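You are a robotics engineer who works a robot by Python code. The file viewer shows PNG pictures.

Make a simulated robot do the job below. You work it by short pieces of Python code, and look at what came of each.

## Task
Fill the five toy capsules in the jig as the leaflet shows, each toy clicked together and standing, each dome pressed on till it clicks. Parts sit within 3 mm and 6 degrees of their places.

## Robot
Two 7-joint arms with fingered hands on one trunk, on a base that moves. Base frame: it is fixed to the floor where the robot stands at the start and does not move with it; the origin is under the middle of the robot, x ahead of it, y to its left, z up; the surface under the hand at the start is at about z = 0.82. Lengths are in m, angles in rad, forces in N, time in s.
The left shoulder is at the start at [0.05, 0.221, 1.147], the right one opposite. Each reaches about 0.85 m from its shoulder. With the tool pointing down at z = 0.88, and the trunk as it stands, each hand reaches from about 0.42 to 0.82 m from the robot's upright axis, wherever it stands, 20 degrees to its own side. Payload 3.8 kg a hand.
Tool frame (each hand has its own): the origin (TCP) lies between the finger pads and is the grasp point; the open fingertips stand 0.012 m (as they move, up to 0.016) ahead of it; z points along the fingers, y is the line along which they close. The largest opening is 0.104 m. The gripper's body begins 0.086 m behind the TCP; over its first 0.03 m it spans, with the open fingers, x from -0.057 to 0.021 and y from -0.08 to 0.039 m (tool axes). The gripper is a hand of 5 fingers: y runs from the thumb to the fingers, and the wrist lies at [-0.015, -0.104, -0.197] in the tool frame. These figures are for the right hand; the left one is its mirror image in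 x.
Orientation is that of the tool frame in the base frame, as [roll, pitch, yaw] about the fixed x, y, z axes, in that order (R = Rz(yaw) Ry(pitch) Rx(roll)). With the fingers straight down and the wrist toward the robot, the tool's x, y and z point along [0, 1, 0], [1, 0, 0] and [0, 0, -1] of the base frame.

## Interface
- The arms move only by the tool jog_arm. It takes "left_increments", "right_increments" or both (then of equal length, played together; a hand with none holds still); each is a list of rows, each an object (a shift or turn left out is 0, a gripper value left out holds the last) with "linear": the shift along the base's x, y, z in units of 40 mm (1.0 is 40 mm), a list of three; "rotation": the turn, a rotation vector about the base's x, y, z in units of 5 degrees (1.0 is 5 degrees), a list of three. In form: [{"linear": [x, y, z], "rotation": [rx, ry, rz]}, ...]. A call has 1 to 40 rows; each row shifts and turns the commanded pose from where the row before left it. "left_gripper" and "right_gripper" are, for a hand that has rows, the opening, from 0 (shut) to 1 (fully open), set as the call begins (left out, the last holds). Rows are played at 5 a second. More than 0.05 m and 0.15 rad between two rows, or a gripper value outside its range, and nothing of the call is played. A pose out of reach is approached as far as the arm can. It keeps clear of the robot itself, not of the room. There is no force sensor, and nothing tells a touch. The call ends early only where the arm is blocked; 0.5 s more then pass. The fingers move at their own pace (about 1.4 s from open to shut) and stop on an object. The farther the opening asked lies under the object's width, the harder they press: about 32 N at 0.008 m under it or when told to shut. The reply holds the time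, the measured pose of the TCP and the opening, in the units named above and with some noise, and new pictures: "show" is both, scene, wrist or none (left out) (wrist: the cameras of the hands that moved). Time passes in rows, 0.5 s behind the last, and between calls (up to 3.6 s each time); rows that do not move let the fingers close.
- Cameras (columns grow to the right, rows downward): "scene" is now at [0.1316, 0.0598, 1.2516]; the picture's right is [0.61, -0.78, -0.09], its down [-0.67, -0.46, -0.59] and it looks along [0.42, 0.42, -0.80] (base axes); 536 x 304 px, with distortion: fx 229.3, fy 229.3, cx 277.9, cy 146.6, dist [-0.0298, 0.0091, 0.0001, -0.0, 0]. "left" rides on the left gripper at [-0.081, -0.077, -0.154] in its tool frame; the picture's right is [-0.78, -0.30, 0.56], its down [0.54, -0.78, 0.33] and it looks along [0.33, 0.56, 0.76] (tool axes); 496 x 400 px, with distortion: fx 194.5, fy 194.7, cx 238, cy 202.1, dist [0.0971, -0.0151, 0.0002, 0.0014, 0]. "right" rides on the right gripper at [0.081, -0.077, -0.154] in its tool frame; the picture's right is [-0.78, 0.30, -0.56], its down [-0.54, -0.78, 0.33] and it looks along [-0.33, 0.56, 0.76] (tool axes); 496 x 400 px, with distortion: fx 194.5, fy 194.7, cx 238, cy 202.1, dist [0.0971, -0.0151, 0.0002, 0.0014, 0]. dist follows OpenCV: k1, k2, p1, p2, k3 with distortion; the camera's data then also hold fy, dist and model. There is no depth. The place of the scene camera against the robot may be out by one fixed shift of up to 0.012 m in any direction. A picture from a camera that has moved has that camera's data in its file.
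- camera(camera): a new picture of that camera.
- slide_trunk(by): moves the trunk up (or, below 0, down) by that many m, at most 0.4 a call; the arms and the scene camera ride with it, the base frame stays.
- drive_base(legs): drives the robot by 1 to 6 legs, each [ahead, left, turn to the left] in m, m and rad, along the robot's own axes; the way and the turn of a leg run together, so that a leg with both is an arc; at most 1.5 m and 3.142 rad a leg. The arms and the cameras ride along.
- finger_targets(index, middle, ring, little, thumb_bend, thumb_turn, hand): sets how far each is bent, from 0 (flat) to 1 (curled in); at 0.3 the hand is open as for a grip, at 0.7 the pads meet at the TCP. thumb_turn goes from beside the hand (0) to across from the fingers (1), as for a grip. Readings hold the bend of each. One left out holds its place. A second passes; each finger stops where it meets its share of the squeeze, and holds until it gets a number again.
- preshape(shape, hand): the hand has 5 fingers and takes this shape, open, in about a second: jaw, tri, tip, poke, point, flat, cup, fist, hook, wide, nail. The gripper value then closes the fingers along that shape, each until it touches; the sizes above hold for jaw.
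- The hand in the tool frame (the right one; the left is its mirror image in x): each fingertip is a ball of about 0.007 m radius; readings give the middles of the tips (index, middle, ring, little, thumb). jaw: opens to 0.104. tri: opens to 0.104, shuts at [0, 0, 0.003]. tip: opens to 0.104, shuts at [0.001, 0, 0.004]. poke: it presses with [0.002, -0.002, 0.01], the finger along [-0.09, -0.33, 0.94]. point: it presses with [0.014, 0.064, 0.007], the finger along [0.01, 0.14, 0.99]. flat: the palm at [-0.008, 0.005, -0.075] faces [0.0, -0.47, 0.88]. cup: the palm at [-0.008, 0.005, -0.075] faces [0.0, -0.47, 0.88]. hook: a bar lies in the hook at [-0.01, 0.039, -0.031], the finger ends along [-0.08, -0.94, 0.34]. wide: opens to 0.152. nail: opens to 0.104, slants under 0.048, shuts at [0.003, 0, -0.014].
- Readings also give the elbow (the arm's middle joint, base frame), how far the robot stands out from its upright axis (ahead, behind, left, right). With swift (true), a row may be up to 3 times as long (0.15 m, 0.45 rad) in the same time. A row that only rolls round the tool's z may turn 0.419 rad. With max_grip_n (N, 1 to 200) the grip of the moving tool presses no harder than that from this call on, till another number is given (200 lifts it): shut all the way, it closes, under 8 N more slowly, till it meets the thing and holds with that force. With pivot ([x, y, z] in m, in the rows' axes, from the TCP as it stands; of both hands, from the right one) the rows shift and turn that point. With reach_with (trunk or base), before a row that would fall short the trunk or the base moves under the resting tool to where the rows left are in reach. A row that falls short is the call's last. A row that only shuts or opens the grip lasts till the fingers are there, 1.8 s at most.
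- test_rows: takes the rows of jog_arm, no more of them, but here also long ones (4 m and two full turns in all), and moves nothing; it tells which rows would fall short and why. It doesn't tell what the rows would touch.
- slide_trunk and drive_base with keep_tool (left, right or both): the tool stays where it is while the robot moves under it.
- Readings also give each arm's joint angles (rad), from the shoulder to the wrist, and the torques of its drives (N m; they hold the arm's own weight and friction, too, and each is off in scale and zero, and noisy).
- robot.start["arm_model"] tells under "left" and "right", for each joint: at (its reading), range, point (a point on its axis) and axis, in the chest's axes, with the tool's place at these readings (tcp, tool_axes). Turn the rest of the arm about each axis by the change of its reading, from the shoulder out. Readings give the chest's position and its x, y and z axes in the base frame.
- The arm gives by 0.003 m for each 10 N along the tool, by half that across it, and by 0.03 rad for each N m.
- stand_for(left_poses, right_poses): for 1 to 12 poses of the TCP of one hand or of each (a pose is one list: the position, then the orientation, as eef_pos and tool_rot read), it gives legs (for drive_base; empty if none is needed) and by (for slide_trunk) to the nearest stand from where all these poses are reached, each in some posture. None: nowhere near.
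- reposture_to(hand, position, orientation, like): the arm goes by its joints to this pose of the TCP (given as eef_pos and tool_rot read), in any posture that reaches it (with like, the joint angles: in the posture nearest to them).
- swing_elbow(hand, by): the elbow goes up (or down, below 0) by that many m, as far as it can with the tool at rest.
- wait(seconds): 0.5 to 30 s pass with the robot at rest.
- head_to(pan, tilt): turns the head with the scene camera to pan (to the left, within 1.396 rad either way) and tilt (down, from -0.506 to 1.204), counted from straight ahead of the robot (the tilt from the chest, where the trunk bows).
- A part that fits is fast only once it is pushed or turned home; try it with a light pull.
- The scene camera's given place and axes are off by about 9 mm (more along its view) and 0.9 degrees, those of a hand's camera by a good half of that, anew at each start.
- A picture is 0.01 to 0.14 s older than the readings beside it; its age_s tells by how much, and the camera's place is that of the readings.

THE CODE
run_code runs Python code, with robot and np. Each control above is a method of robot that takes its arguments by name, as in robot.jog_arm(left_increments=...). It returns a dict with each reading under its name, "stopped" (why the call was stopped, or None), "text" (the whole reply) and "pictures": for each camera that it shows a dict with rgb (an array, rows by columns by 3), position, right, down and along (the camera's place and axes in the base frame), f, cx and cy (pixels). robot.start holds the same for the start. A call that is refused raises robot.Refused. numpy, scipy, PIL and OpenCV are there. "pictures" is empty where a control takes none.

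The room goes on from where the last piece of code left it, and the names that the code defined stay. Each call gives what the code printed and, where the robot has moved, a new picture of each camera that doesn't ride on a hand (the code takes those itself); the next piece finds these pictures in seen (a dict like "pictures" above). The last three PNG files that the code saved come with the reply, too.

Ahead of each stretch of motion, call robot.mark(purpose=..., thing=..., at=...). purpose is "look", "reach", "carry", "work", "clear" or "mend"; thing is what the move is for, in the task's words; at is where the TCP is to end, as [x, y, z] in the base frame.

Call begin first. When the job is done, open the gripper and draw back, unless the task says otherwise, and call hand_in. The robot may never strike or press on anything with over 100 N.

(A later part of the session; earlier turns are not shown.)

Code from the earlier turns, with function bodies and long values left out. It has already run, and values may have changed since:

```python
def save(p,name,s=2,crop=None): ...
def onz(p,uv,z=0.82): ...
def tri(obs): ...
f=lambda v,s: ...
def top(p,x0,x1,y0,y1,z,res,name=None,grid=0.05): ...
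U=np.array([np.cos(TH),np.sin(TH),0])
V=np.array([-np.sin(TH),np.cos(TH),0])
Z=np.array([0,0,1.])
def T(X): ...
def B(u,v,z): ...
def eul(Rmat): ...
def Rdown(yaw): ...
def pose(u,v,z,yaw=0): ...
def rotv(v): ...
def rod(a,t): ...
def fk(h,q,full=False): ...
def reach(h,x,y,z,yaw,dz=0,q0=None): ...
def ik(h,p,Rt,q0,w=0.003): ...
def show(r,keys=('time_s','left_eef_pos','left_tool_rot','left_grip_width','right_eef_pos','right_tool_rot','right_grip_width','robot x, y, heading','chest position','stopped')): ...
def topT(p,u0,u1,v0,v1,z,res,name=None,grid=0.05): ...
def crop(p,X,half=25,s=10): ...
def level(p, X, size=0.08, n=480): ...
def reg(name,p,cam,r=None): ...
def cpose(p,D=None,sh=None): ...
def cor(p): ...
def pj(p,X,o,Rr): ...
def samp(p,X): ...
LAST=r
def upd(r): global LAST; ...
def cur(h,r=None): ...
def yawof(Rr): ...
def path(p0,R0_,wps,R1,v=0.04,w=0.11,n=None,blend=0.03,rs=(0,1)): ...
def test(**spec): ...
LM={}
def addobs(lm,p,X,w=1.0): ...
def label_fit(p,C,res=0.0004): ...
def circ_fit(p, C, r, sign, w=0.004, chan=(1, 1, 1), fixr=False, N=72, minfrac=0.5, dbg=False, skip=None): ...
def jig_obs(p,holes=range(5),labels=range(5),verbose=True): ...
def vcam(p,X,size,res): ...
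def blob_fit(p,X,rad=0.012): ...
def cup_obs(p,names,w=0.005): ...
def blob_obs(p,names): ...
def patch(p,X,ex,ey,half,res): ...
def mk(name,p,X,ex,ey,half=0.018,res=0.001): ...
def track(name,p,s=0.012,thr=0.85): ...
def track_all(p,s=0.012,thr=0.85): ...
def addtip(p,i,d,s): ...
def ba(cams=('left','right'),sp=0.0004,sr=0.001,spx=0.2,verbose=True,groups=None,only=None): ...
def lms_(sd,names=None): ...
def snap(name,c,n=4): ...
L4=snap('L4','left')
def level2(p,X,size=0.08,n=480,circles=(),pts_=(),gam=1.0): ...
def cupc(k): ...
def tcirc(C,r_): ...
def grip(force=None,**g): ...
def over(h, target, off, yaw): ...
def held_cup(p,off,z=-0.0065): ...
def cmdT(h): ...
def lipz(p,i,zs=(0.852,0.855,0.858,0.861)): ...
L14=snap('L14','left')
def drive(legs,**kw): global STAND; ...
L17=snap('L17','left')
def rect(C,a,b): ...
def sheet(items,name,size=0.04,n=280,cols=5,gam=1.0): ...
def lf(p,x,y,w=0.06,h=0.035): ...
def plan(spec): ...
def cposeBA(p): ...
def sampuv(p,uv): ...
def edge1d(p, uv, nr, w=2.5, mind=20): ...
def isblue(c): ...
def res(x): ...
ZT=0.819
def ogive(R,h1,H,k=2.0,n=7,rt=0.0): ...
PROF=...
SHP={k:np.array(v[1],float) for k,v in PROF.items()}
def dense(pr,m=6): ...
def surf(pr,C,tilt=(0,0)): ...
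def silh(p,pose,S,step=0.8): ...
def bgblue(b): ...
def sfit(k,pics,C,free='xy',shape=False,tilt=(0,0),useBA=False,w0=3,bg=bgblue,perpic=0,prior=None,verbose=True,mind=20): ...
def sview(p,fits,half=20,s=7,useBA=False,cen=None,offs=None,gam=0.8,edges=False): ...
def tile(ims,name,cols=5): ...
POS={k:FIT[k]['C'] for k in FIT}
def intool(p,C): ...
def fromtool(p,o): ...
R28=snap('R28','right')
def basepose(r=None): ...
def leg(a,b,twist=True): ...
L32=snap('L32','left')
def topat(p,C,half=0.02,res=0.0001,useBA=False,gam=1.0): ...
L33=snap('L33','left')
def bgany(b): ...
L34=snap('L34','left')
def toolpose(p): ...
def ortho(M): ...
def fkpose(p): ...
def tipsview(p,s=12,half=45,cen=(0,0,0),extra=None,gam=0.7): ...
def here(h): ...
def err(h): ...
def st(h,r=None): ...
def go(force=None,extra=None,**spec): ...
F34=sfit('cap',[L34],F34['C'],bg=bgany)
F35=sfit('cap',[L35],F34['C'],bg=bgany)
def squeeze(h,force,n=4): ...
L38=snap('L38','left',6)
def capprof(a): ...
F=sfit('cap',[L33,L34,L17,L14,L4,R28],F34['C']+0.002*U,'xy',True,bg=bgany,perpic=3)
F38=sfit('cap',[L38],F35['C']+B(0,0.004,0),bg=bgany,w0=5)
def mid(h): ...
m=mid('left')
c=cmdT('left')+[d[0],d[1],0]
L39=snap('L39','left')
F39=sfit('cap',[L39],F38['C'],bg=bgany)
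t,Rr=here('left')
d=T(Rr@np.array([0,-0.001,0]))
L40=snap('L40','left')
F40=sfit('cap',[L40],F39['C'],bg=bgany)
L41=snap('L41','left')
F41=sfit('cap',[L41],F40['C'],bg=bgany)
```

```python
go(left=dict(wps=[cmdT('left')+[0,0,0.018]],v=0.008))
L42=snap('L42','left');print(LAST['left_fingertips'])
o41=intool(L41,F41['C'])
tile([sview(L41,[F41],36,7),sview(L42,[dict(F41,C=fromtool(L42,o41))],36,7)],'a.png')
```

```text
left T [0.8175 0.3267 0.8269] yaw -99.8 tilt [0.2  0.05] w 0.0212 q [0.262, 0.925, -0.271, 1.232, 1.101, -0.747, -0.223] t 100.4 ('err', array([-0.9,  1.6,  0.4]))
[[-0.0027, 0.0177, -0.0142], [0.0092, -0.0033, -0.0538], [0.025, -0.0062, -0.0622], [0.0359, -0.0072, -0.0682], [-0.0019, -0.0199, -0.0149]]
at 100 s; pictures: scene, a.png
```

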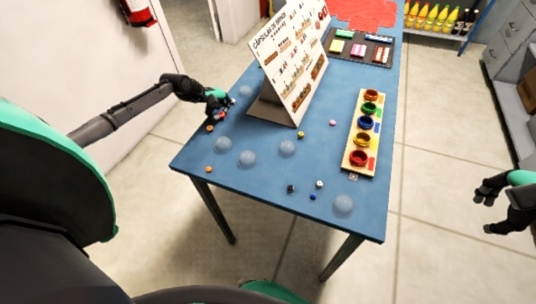

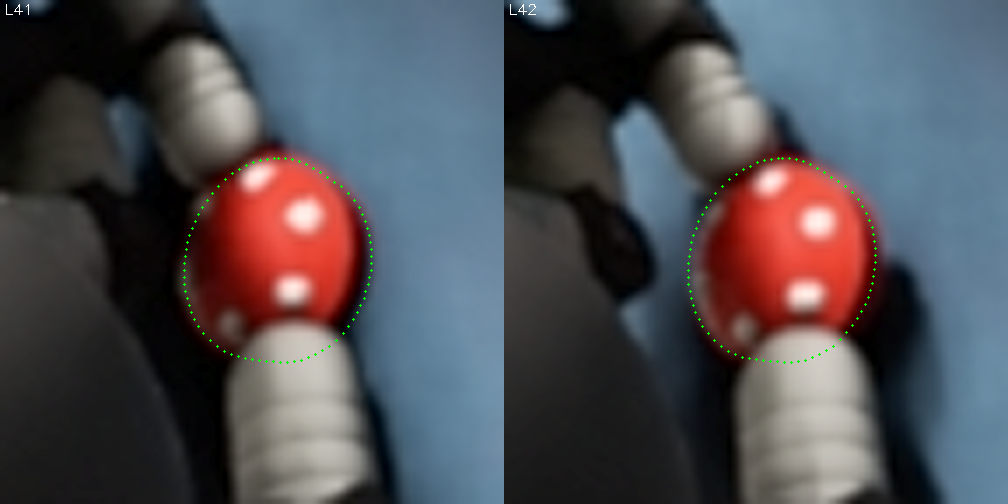

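```python
oc=o41+np.array([0,-0.0005,0.0013]);print(oc)
e=err('left');c=cmdT('left');a=over('left',POS['stem']+B(-0.002,0,0),oc,-135)-e[:2]
robot.mark(purpose='carry',thing='mushroom cap onto its stem',at=list(B(a[0],a[1],0.83)))
go(left=dict(wps=[(c[0],c[1],0.875),(0.70,0.39,0.885),(a[0]+0.02,a[1],0.885),(a[0],a[1],0.852)],yaw=-135,rs=(0.15,0.9),v=0.035))
L43=snap('L43','left',8);print(LAST['left_fingertips'])
save(L43,'a.png',2.5)
Fs=sfit('stem',[L43],POS['stem'],bg=bgany,w0=4);Fn=sfit('nose',[L43],POS['nose'],w0=4)
tile([sview(L42,[dict(F41,C=fromtool(L42,oc))],36,9),sview(L43,[dict(F41,C=fromtool(L43,oc)),Fs],36,9)],'b.png')
```

```text
[-0.0025  0.0002 -0.0039]
left T [0.4331 0.4615 0.8535] yaw -134.8 tilt [0.27 0.25] w 0.0 q [0.258, 0.634, -0.668, 1.936, 0.565, -1.04, 0.115] t 104.1 ('err', array([-1. ,  1.2,  1.5]))
[[-0.0044, 0.0028, -0.0143], [0.0081, -0.0036, -0.0551], [0.0249, -0.0068, -0.0615], [0.0357, -0.0076, -0.0678], [-0.0027, -0.0077, -0.0144]]
stem T [0.4319 0.4625 0.819 ] tilt [0. 0.] sd [0.17 0.21 0.   0.   0.  ] shape [ 9.   7.   7.4 15. ] [('L43', np.float64(0.23), 0.02, 0.38)]
nose T [0.4366 0.5023 0.819 ] tilt [0. 0.] sd [0.14 0.1  0.   0.   0.  ] shape [ 8.6  4.4 15.1] [('L43', np.float64(0.3), -0.0, 0.25)]
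at 104 s; pictures: scene, a.png, b.png
```

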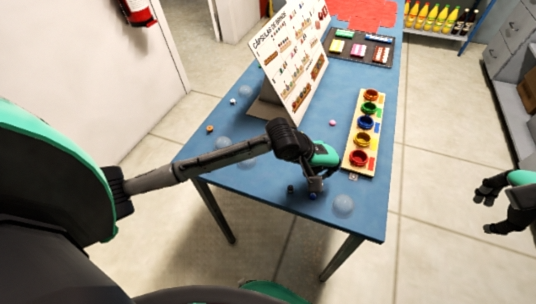

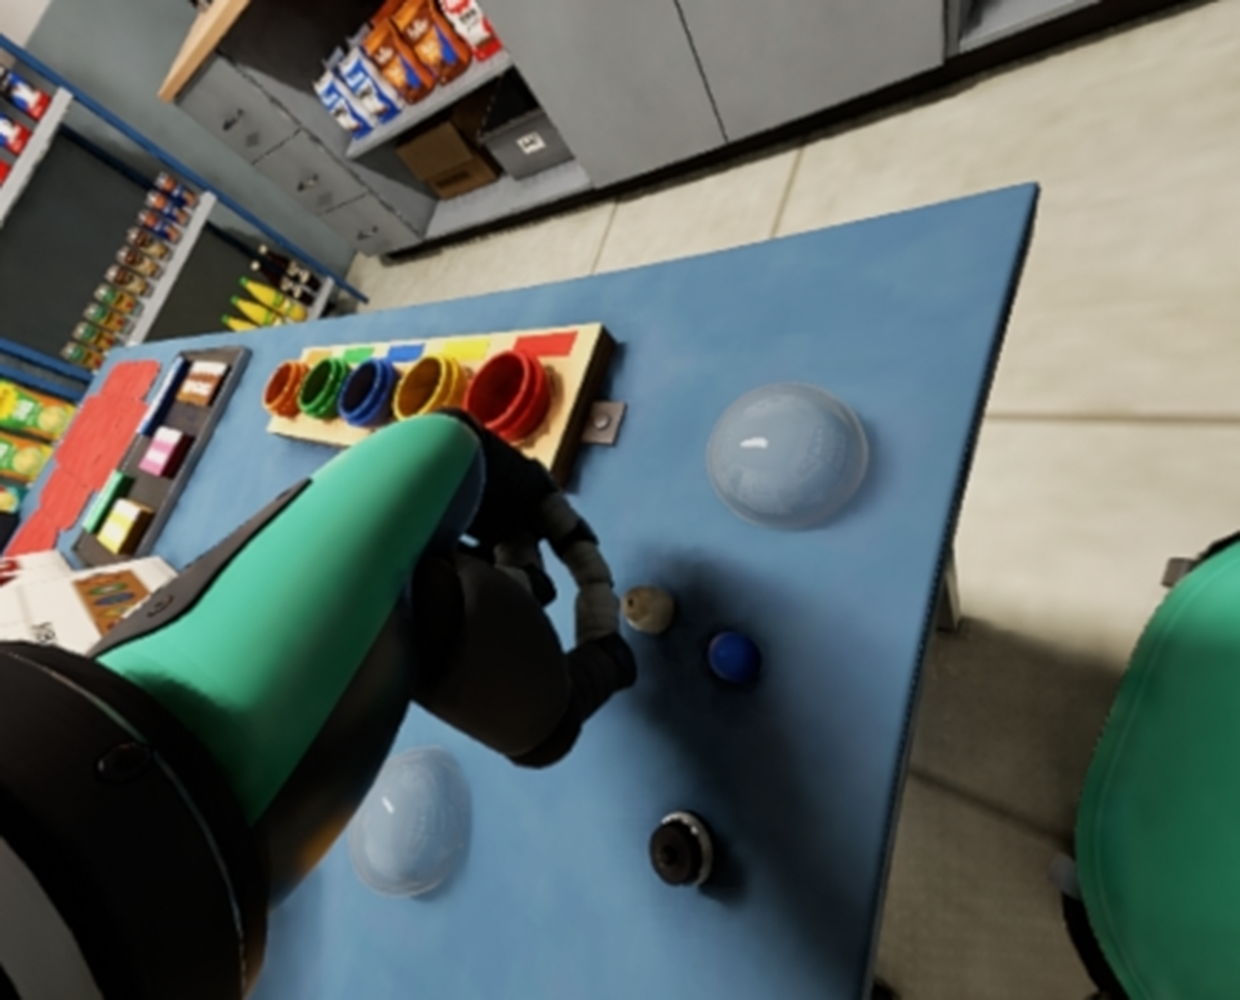

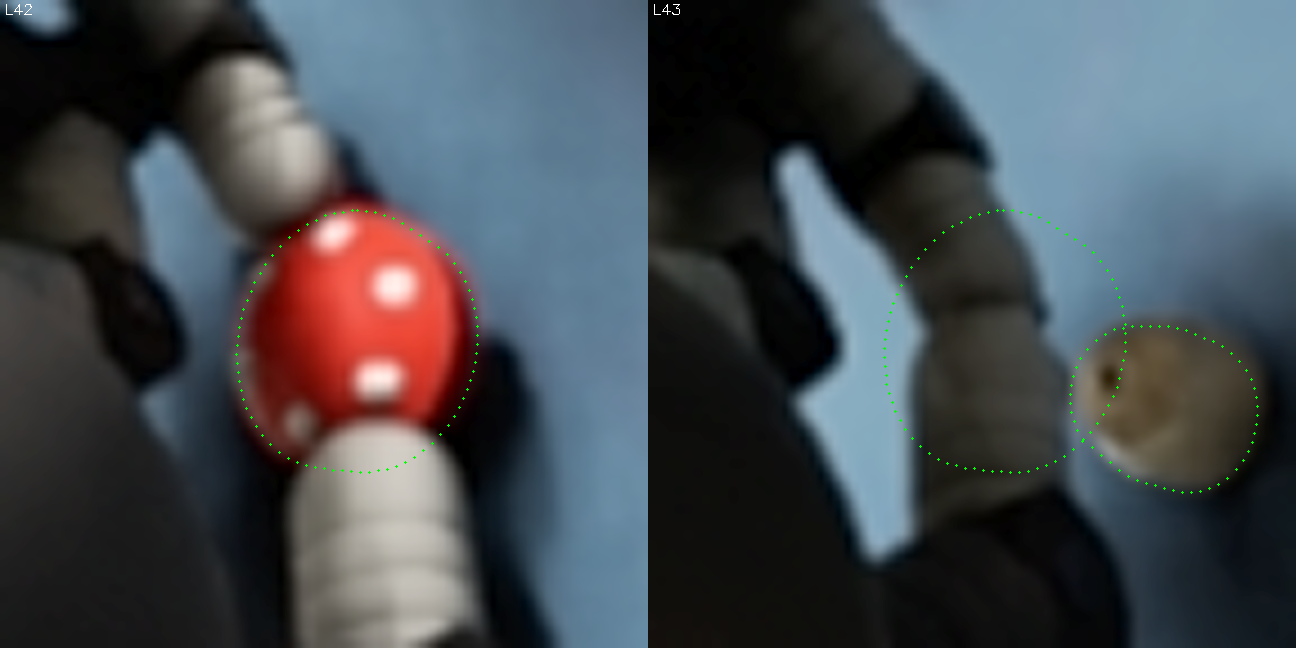

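```python
S43=snap('S43','scene',8);R43=snap('R43','right',4)
save(S43,'a.png',3);save(S43,'b.png',8,(160,70,340,230));save(R43,'c.png',2)
```

```text
at 104 s; pictures: a.png, b.png, c.png
```

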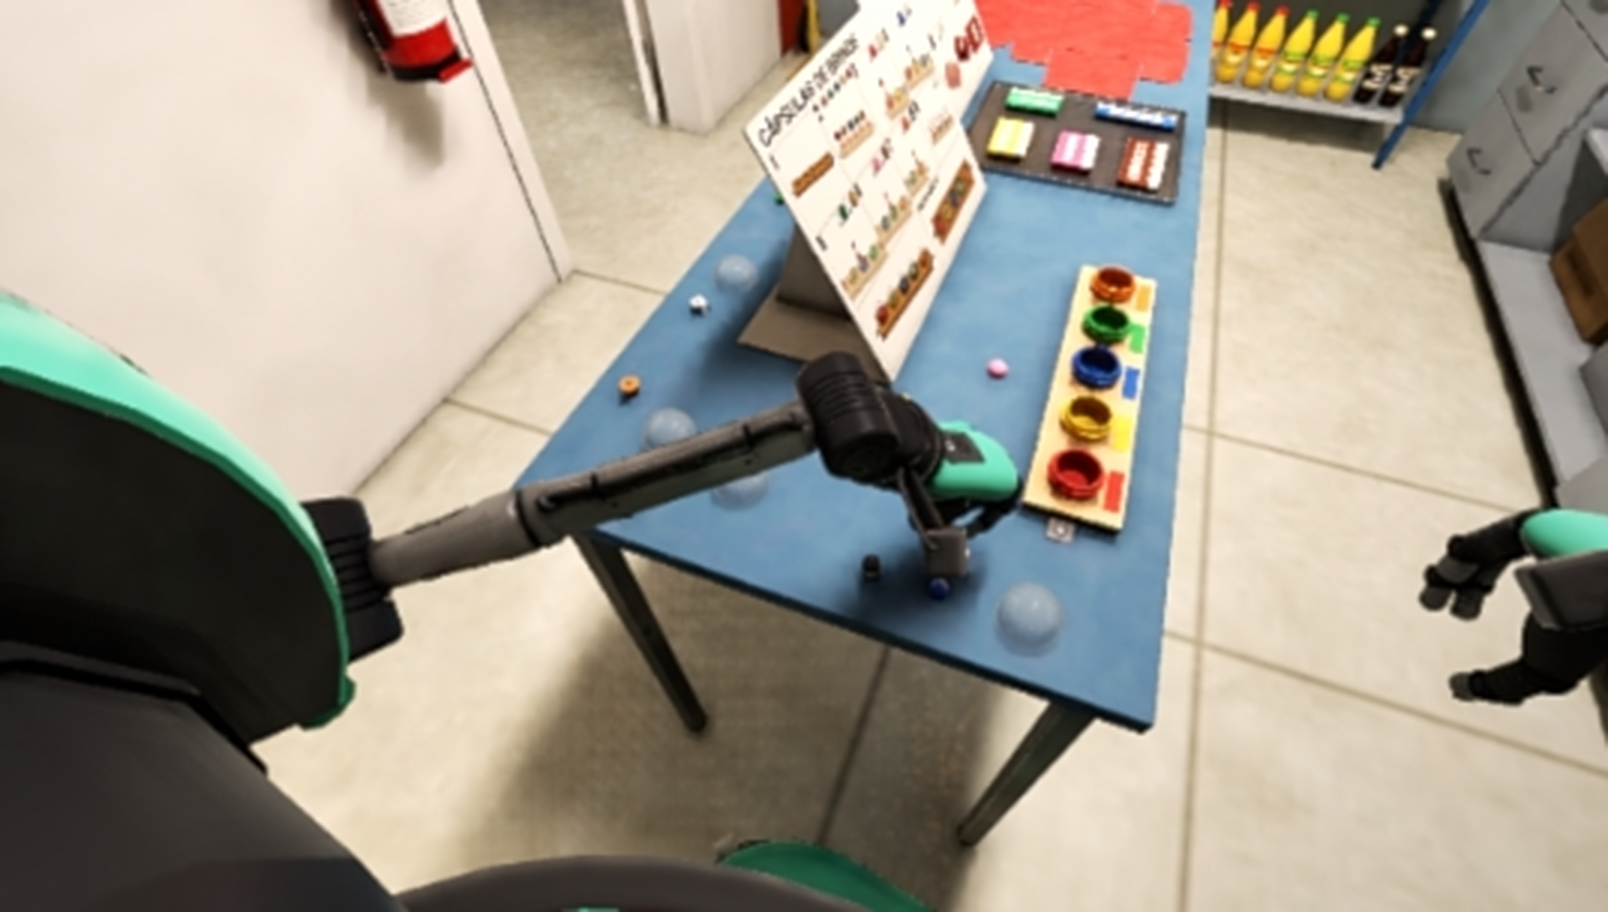

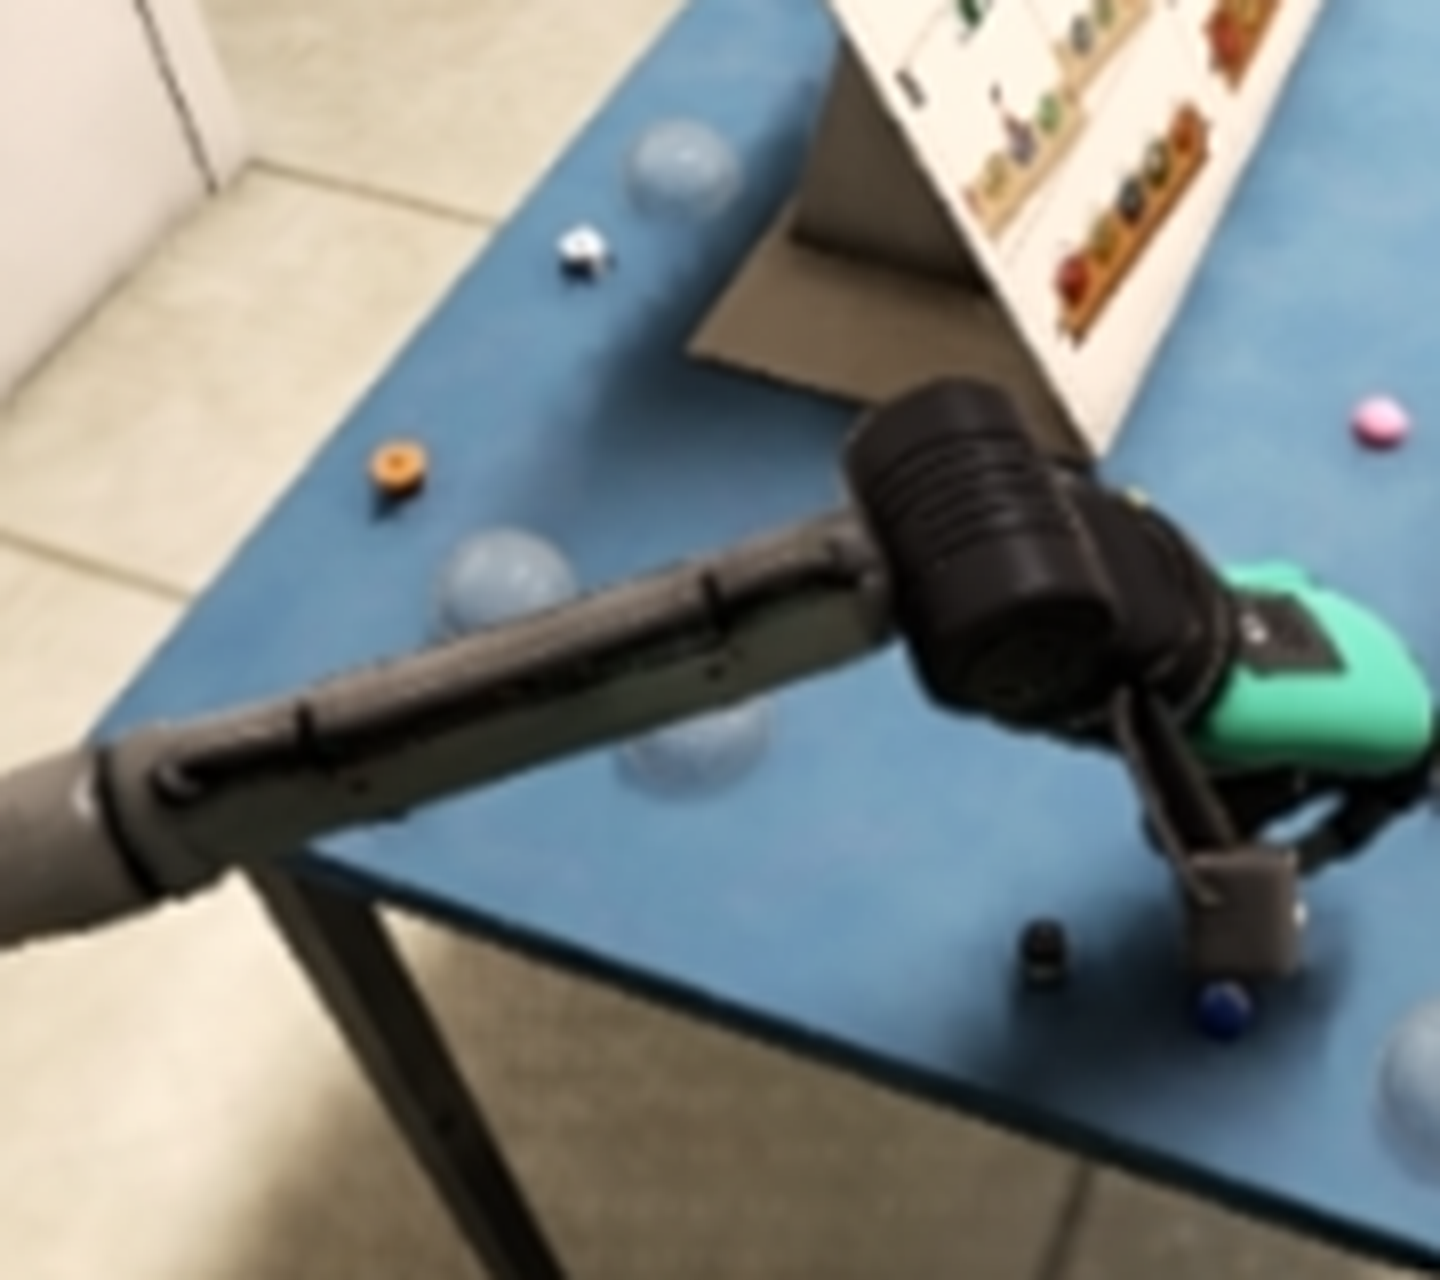

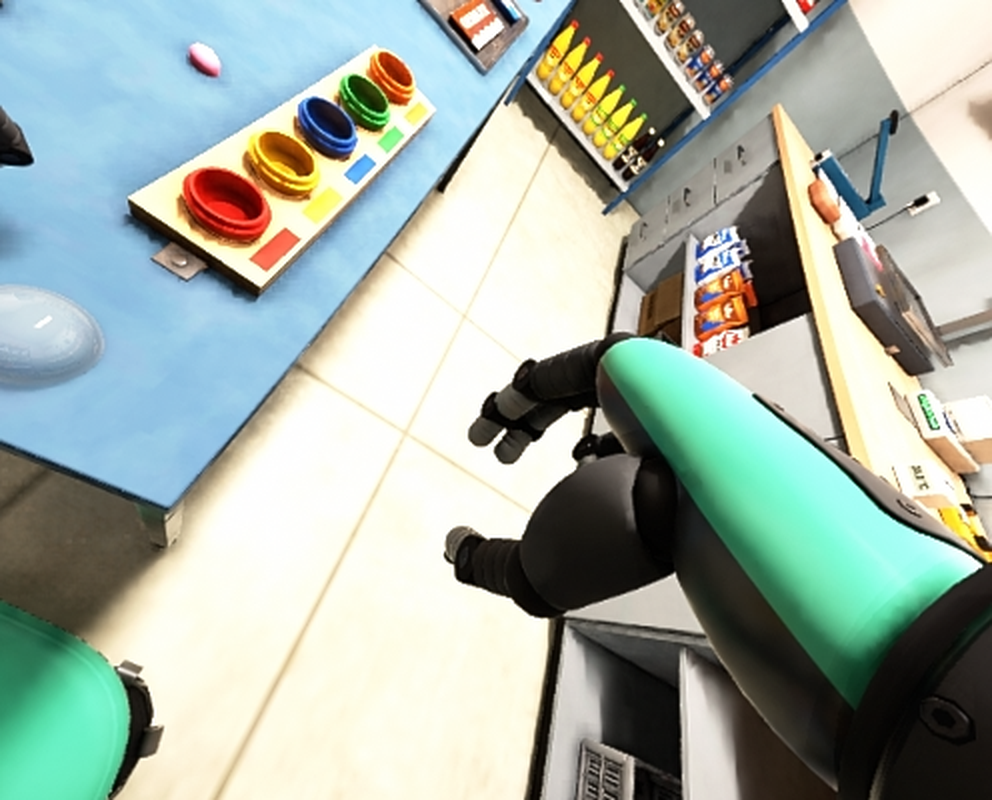

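```python
robot.mark(purpose='mend',thing='mushroom cap',at=list(B(0.70,0.53,0.97)))
c=cmdT('left')
go(left=dict(wps=[(c[0],c[1],0.91),(0.70,0.53,0.97)],yaw=-100,rs=(0.2,1)))
L44=snap('L44','left',4);S44=snap('S44','scene',6)
save(S44,'a.png',3);save(L44,'b.png',2.5)
```

```text
left T [0.6984 0.5306 0.9712] yaw -100.4 tilt [-0.08 -0.09] w 0.0 q [-0.845, 0.857, 0.658, 2.457, 0.834, -1.075, 0.333] t 106.8 ('err', array([-1.6,  0.6,  1.2]))
at 107 s; pictures: scene, a.png, b.png
```

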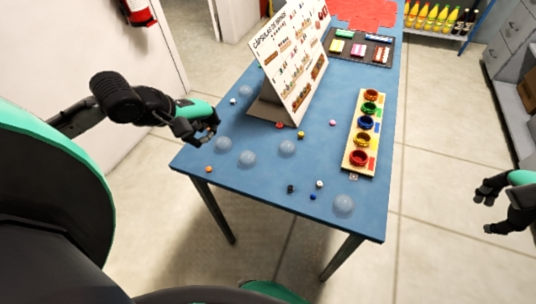

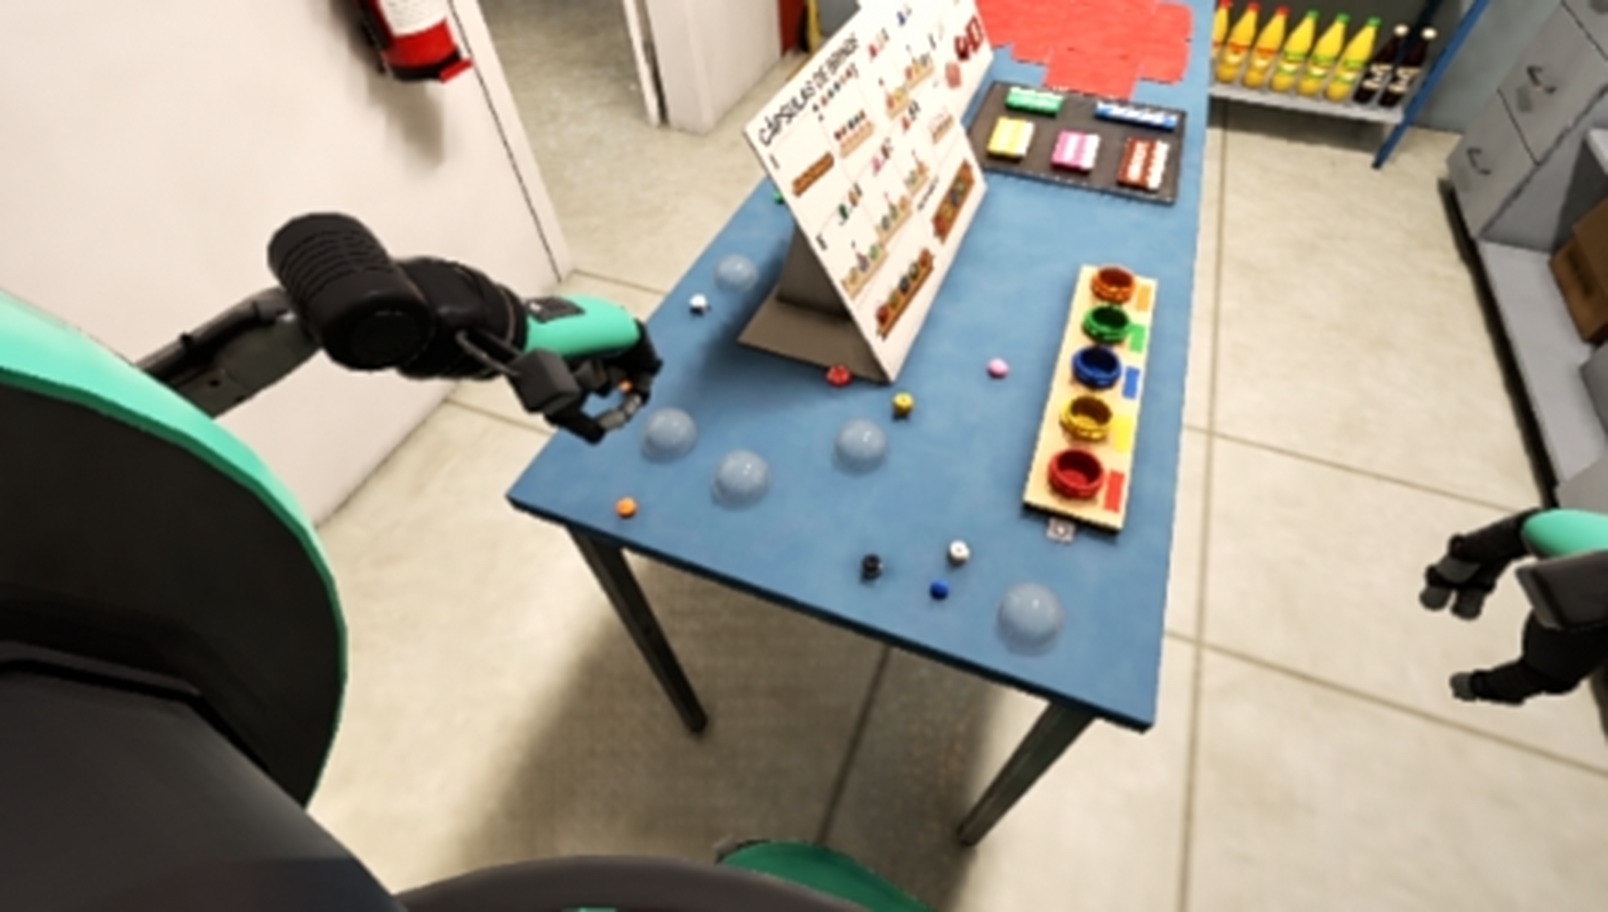

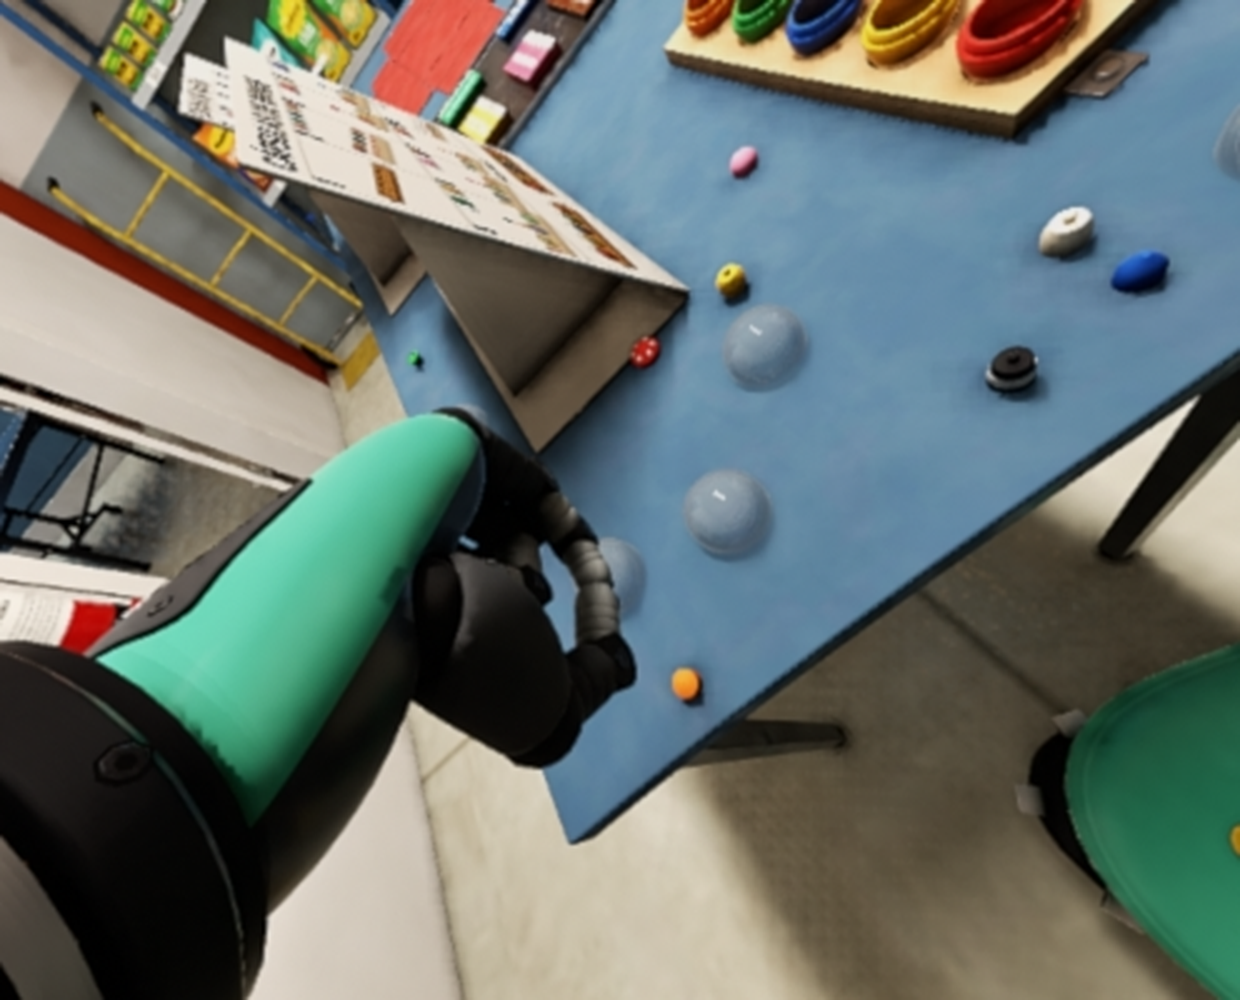

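```python
C0=onz(L44,f((645,352),2.5),0.827);C0[2]=ZT;print(T(C0))
Fc=sfit('cap',[L44],C0,bg=None,w0=3)
tile([level2(L44,C0+0.006*Z,0.07,560,gam=0.6),topat(L44,C0+0.003*Z,0.07,0.00025,gam=0.6),level2(S44,C0+0.006*Z,0.1,560,gam=0.6)],'a.png')
topT(L44,0.38,0.9,0.15,0.6,0.822,0.0005,'b.png',0.02)
print('board top corner',T(tri([(L44,f((246,166),2.5)),(L32,f((289,108),2.5))])[0]),[T(LM[k]) for k in ('f0','f8','f10')])
```

```text
[0.6119 0.2944 0.819 ]
cap T [0.612  0.2914 0.819 ] tilt [0. 0.] sd [0.24 0.24 0.   0.   0.  ] shape [12.4 12.9  6.1 11.7] [('L44', np.float64(1.0), 0.07, 0.42)]
board top corner [0.6956 0.3105 1.0855] [array([0.6953, 0.2426, 1.0698]), array([0.6171, 0.2215, 0.9358]), array([0.5845, 0.2365, 0.8784])]
at 107 s; pictures: a.png, b.png
```

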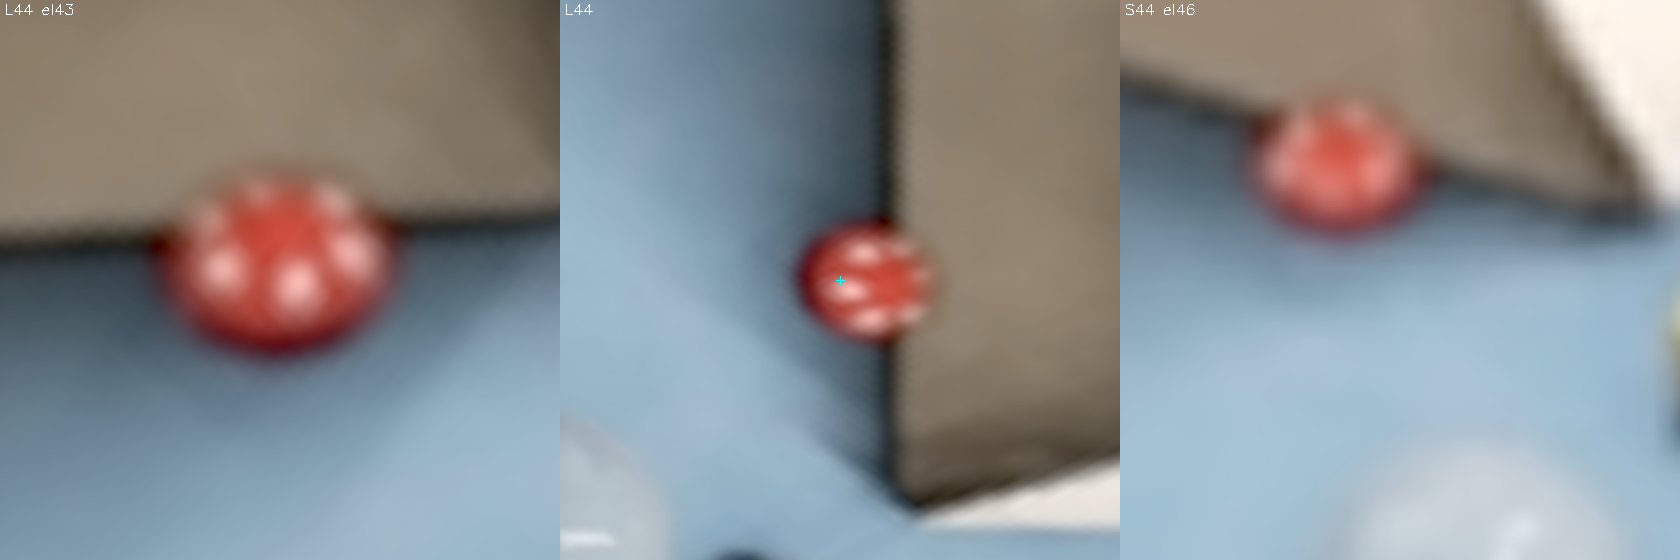

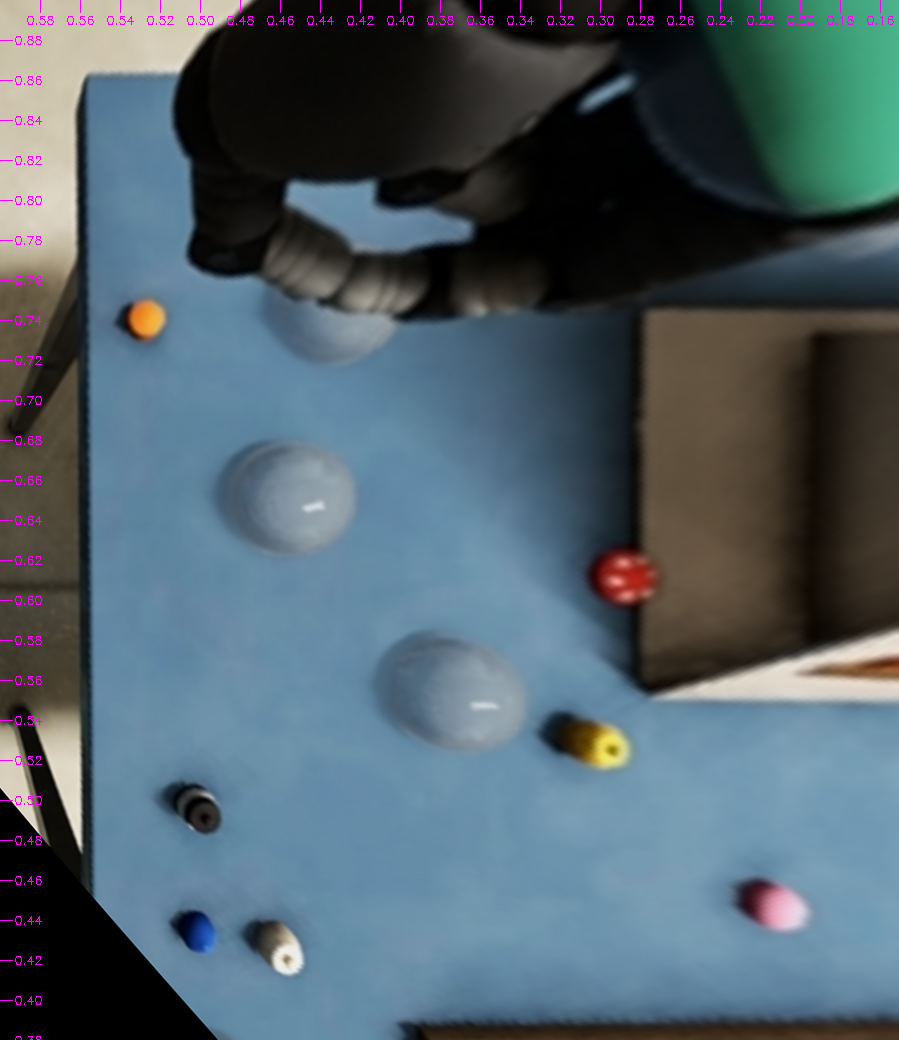

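```python
upd(robot.preshape(shape='point',hand='left'));print(LAST['left_fingertips'],LAST['left_bend'])
L45=snap('L45','left',3);S45=snap('S45','scene',6);t,Rr=here('left')
tile([tipsview(L45,4,90,(0,0.02,-0.03)),level2(S45,t+B(0.0,0.0,0.05),0.24,720,gam=0.6)],'a.png')
```

```text
[[-0.0136, 0.0668, -0.0016], [0.0098, -0.0066, -0.0546], [0.0249, -0.0116, -0.0568], [0.0378, -0.0104, -0.062], [-0.0189, 0.0332, -0.0258]] [0.26, 0.98, 0.96, 0.96, 1.0, 0.61]
at 108 s; pictures: scene, a.png
```

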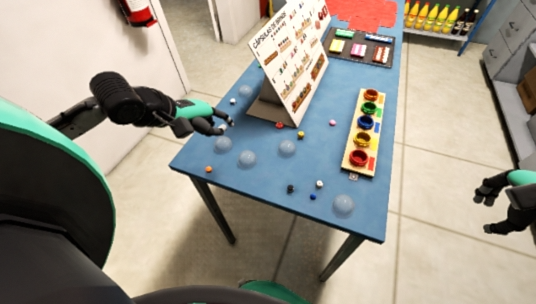

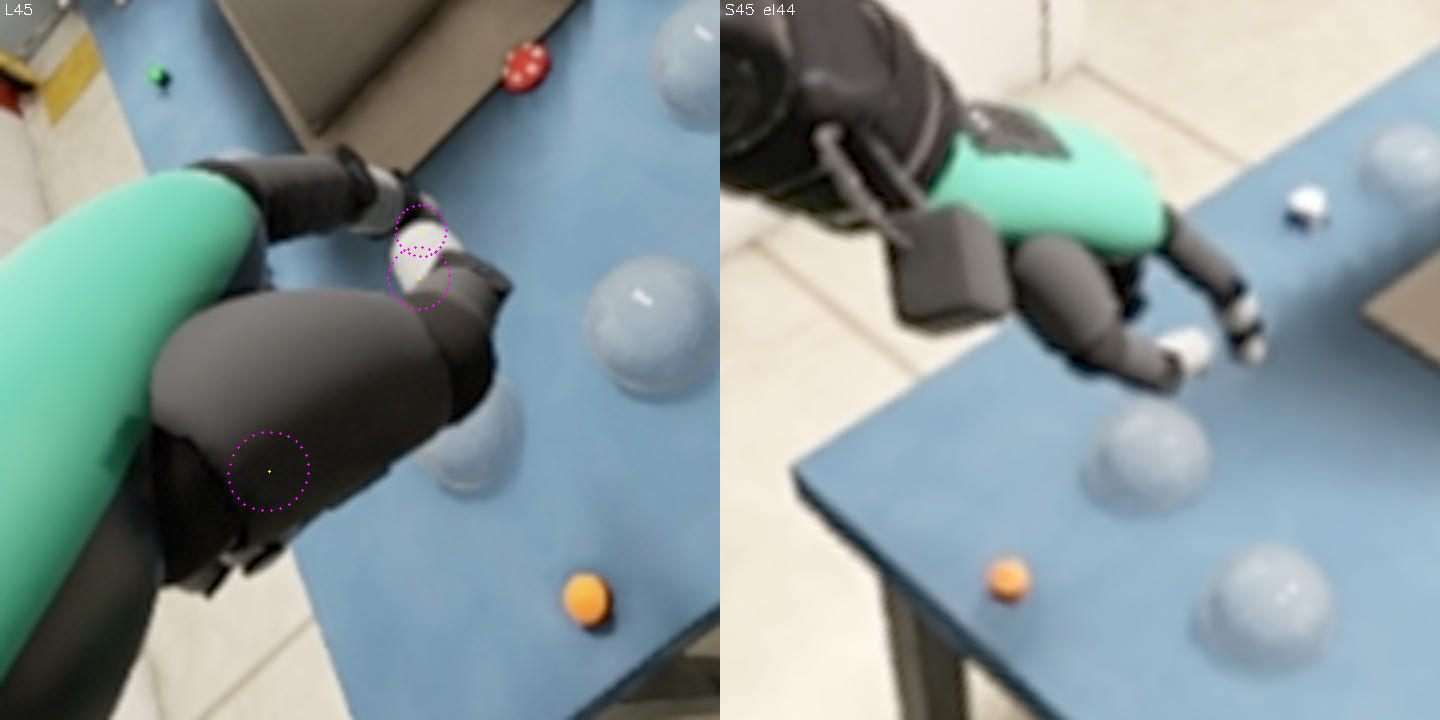

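```python
def Rlean(yaw,lu,lv):
    z=-(Z+lu*U+lv*V);z/=np.linalg.norm(z);a=np.cross(-Z,z);n=np.linalg.norm(a)
    return (rotv(a/n*np.arcsin(n)) if n>1e-9 else np.eye(3))@Rdown(np.radians(yaw))
Rp=Rlean(-105,0.18,0.08);tipP=np.array([-0.0138,0.066,-0.001])
def tcpfor(X,Rr,o): return np.array(X,float)-T(Rr@o)
e=np.array([-0.0016,0.001,0.0012])
robot.mark(purpose='mend',thing='mushroom cap',at=list(B(*tcpfor((0.612,0.267,0.831),Rp,tipP))))
go(left=dict(wps=[tcpfor((0.625,0.34,0.88),Rp,tipP)-e,tcpfor((0.612,0.295,0.853),Rp,tipP)-e],R=Rp,rs=(0,0.7),v=0.03))
L46=snap('L46','left',4);S46=snap('S46','scene',6);t,Rr=here('left');print(T(t+Rr@tipP),LAST['left_fingertips'])
tile([tipsview(L46,4,90,(0,0.04,0.0),extra=[tcirc(Fc['C']+0.006*Z,0.013)],gam=0.6),level2(S46,B(0.64,0.28,0.9),0.3,720,gam=0.6)],'a.png')
```

```text
left T [0.6408 0.3568 0.8402] yaw -104.5 tilt [-10.1   -4.22] w 0.0 q [0.103, 0.845, -0.3, 1.641, 0.874, -0.686, 0.15] t 110.9 ('err', array([-2.2,  3.1, -0.5]))
[0.6114 0.2971 0.851 ] [[-0.0139, 0.0638, -0.0004], [0.0098, -0.0068, -0.0569], [0.0249, -0.0092, -0.0626], [0.0364, -0.0091, -0.0667], [-0.0179, 0.0316, -0.0276]]
at 111 s; pictures: scene, a.png
```

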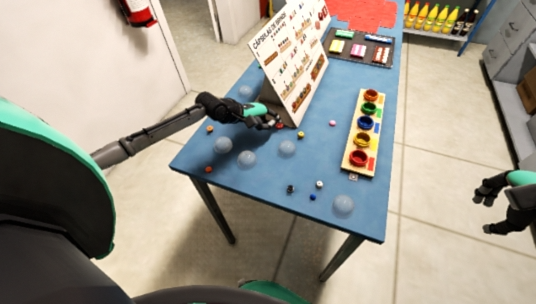

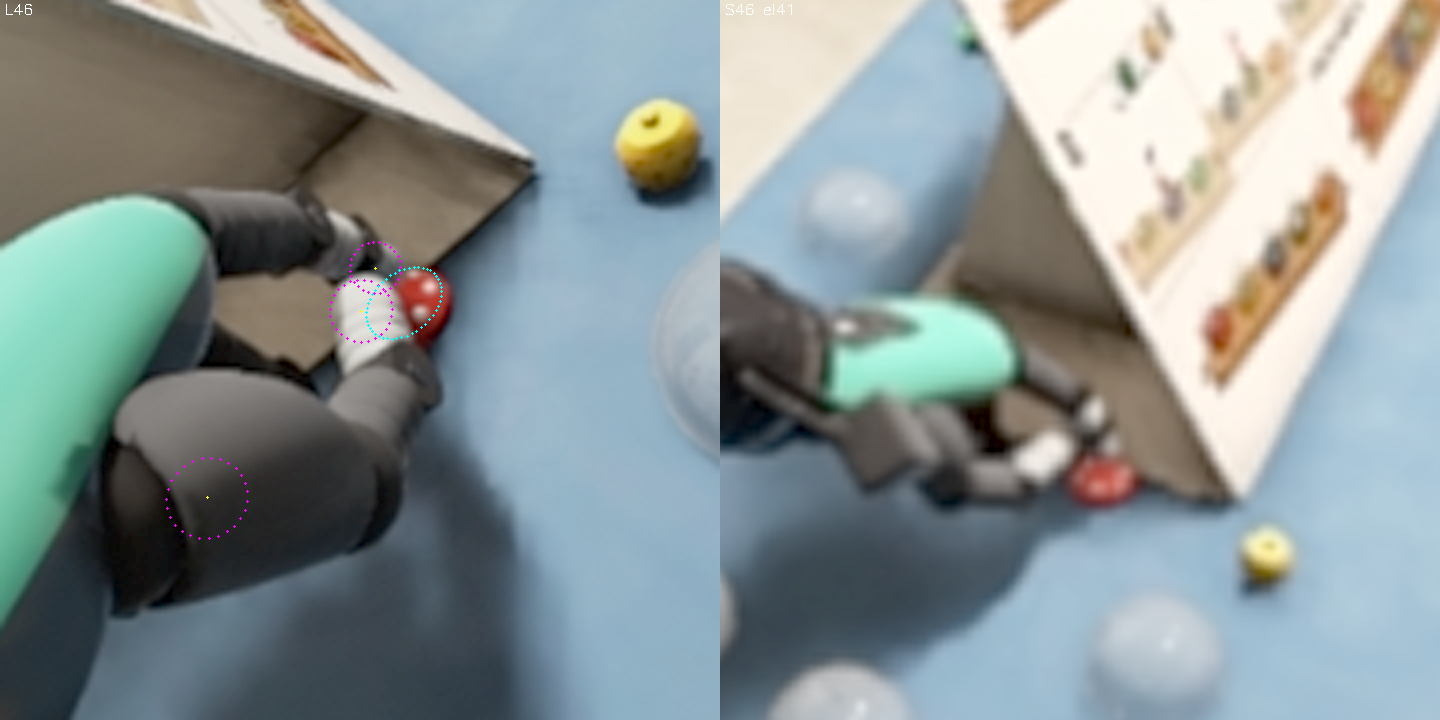

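```python
tipP=np.array([-0.0138,0.0645,-0.0005]);e=err('left');P_=lambda *x:tcpfor(x,Rp,tipP)-e
go(left=dict(wps=[P_(0.609,0.268,0.848),P_(0.609,0.268,0.8312),P_(0.610,0.288,0.8312),P_(0.612,0.298,0.828)],v=0.009,blend=0.006))
L47=snap('L47','left',4);S47=snap('S47','scene',6);t,Rr=here('left');print(T(t+Rr@tipP),LAST['left_fingertips'][0])
tile([tipsview(L47,6,60,(0,0.04,0.0),extra=[tcirc(B(0.612,0.317,0.825),0.013)],gam=0.6),level2(S47,B(0.64,0.29,0.86),0.16,720,gam=0.6)],'a.png')
```

```text
left T [0.6405 0.3552 0.8187] yaw -104.4 tilt [-10.09  -4.33] w 0.0 q [0.113, 0.808, -0.326, 1.574, 0.873, -0.641, 0.112] t 113.4 ('err', array([-2.7,  2.1,  0.5]))
[0.6115 0.2969 0.8289] [-0.0139, 0.0638, -0.0004]
at 113 s; pictures: scene, a.png
```

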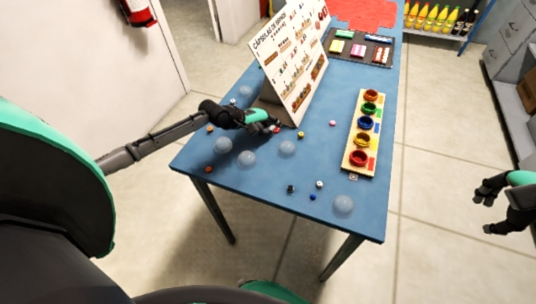

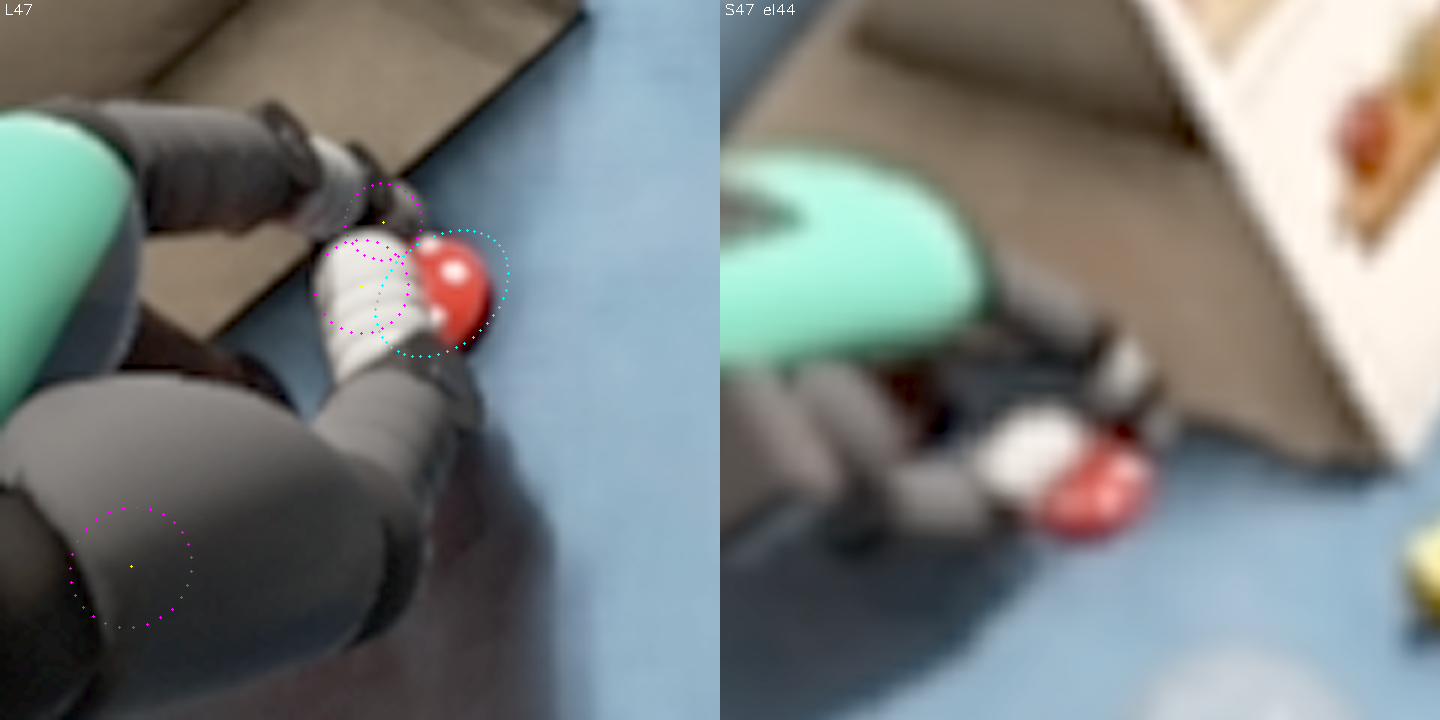

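```python
go(left=dict(wps=[P_(0.619,0.322,0.8272)],v=0.009))
L48=snap('L48','left',4);t,Rr=here('left');tp=T(t+Rr@tipP);print(tp)
F48=sfit('cap',[L48],B(tp[0]+0.005,tp[1]+0.018,ZT),bg=bgblue,w0=5)
tile([tipsview(L48,6,60,(0,0.04,0.0),gam=0.6),sview(L48,[F48],60,6)],'a.png')
```

```text
left T [0.6488 0.3786 0.818 ] yaw -104.4 tilt [-10.12  -4.34] w 0.0 q [0.005, 0.859, -0.281, 1.655, 0.867, -0.609, 0.145] t 114.7 ('err', array([-1.5,  1.4,  0.6]))
[0.6198 0.3202 0.8282]
cap T [0.6238 0.3389 0.819 ] tilt [0. 0.] sd [0.09 0.14 0.   0.   0.  ] shape [12.4 12.9  6.1 11.7] [('L48', np.float64(0.43), -0.02, 0.21)]
at 115 s; pictures: scene, a.png
```

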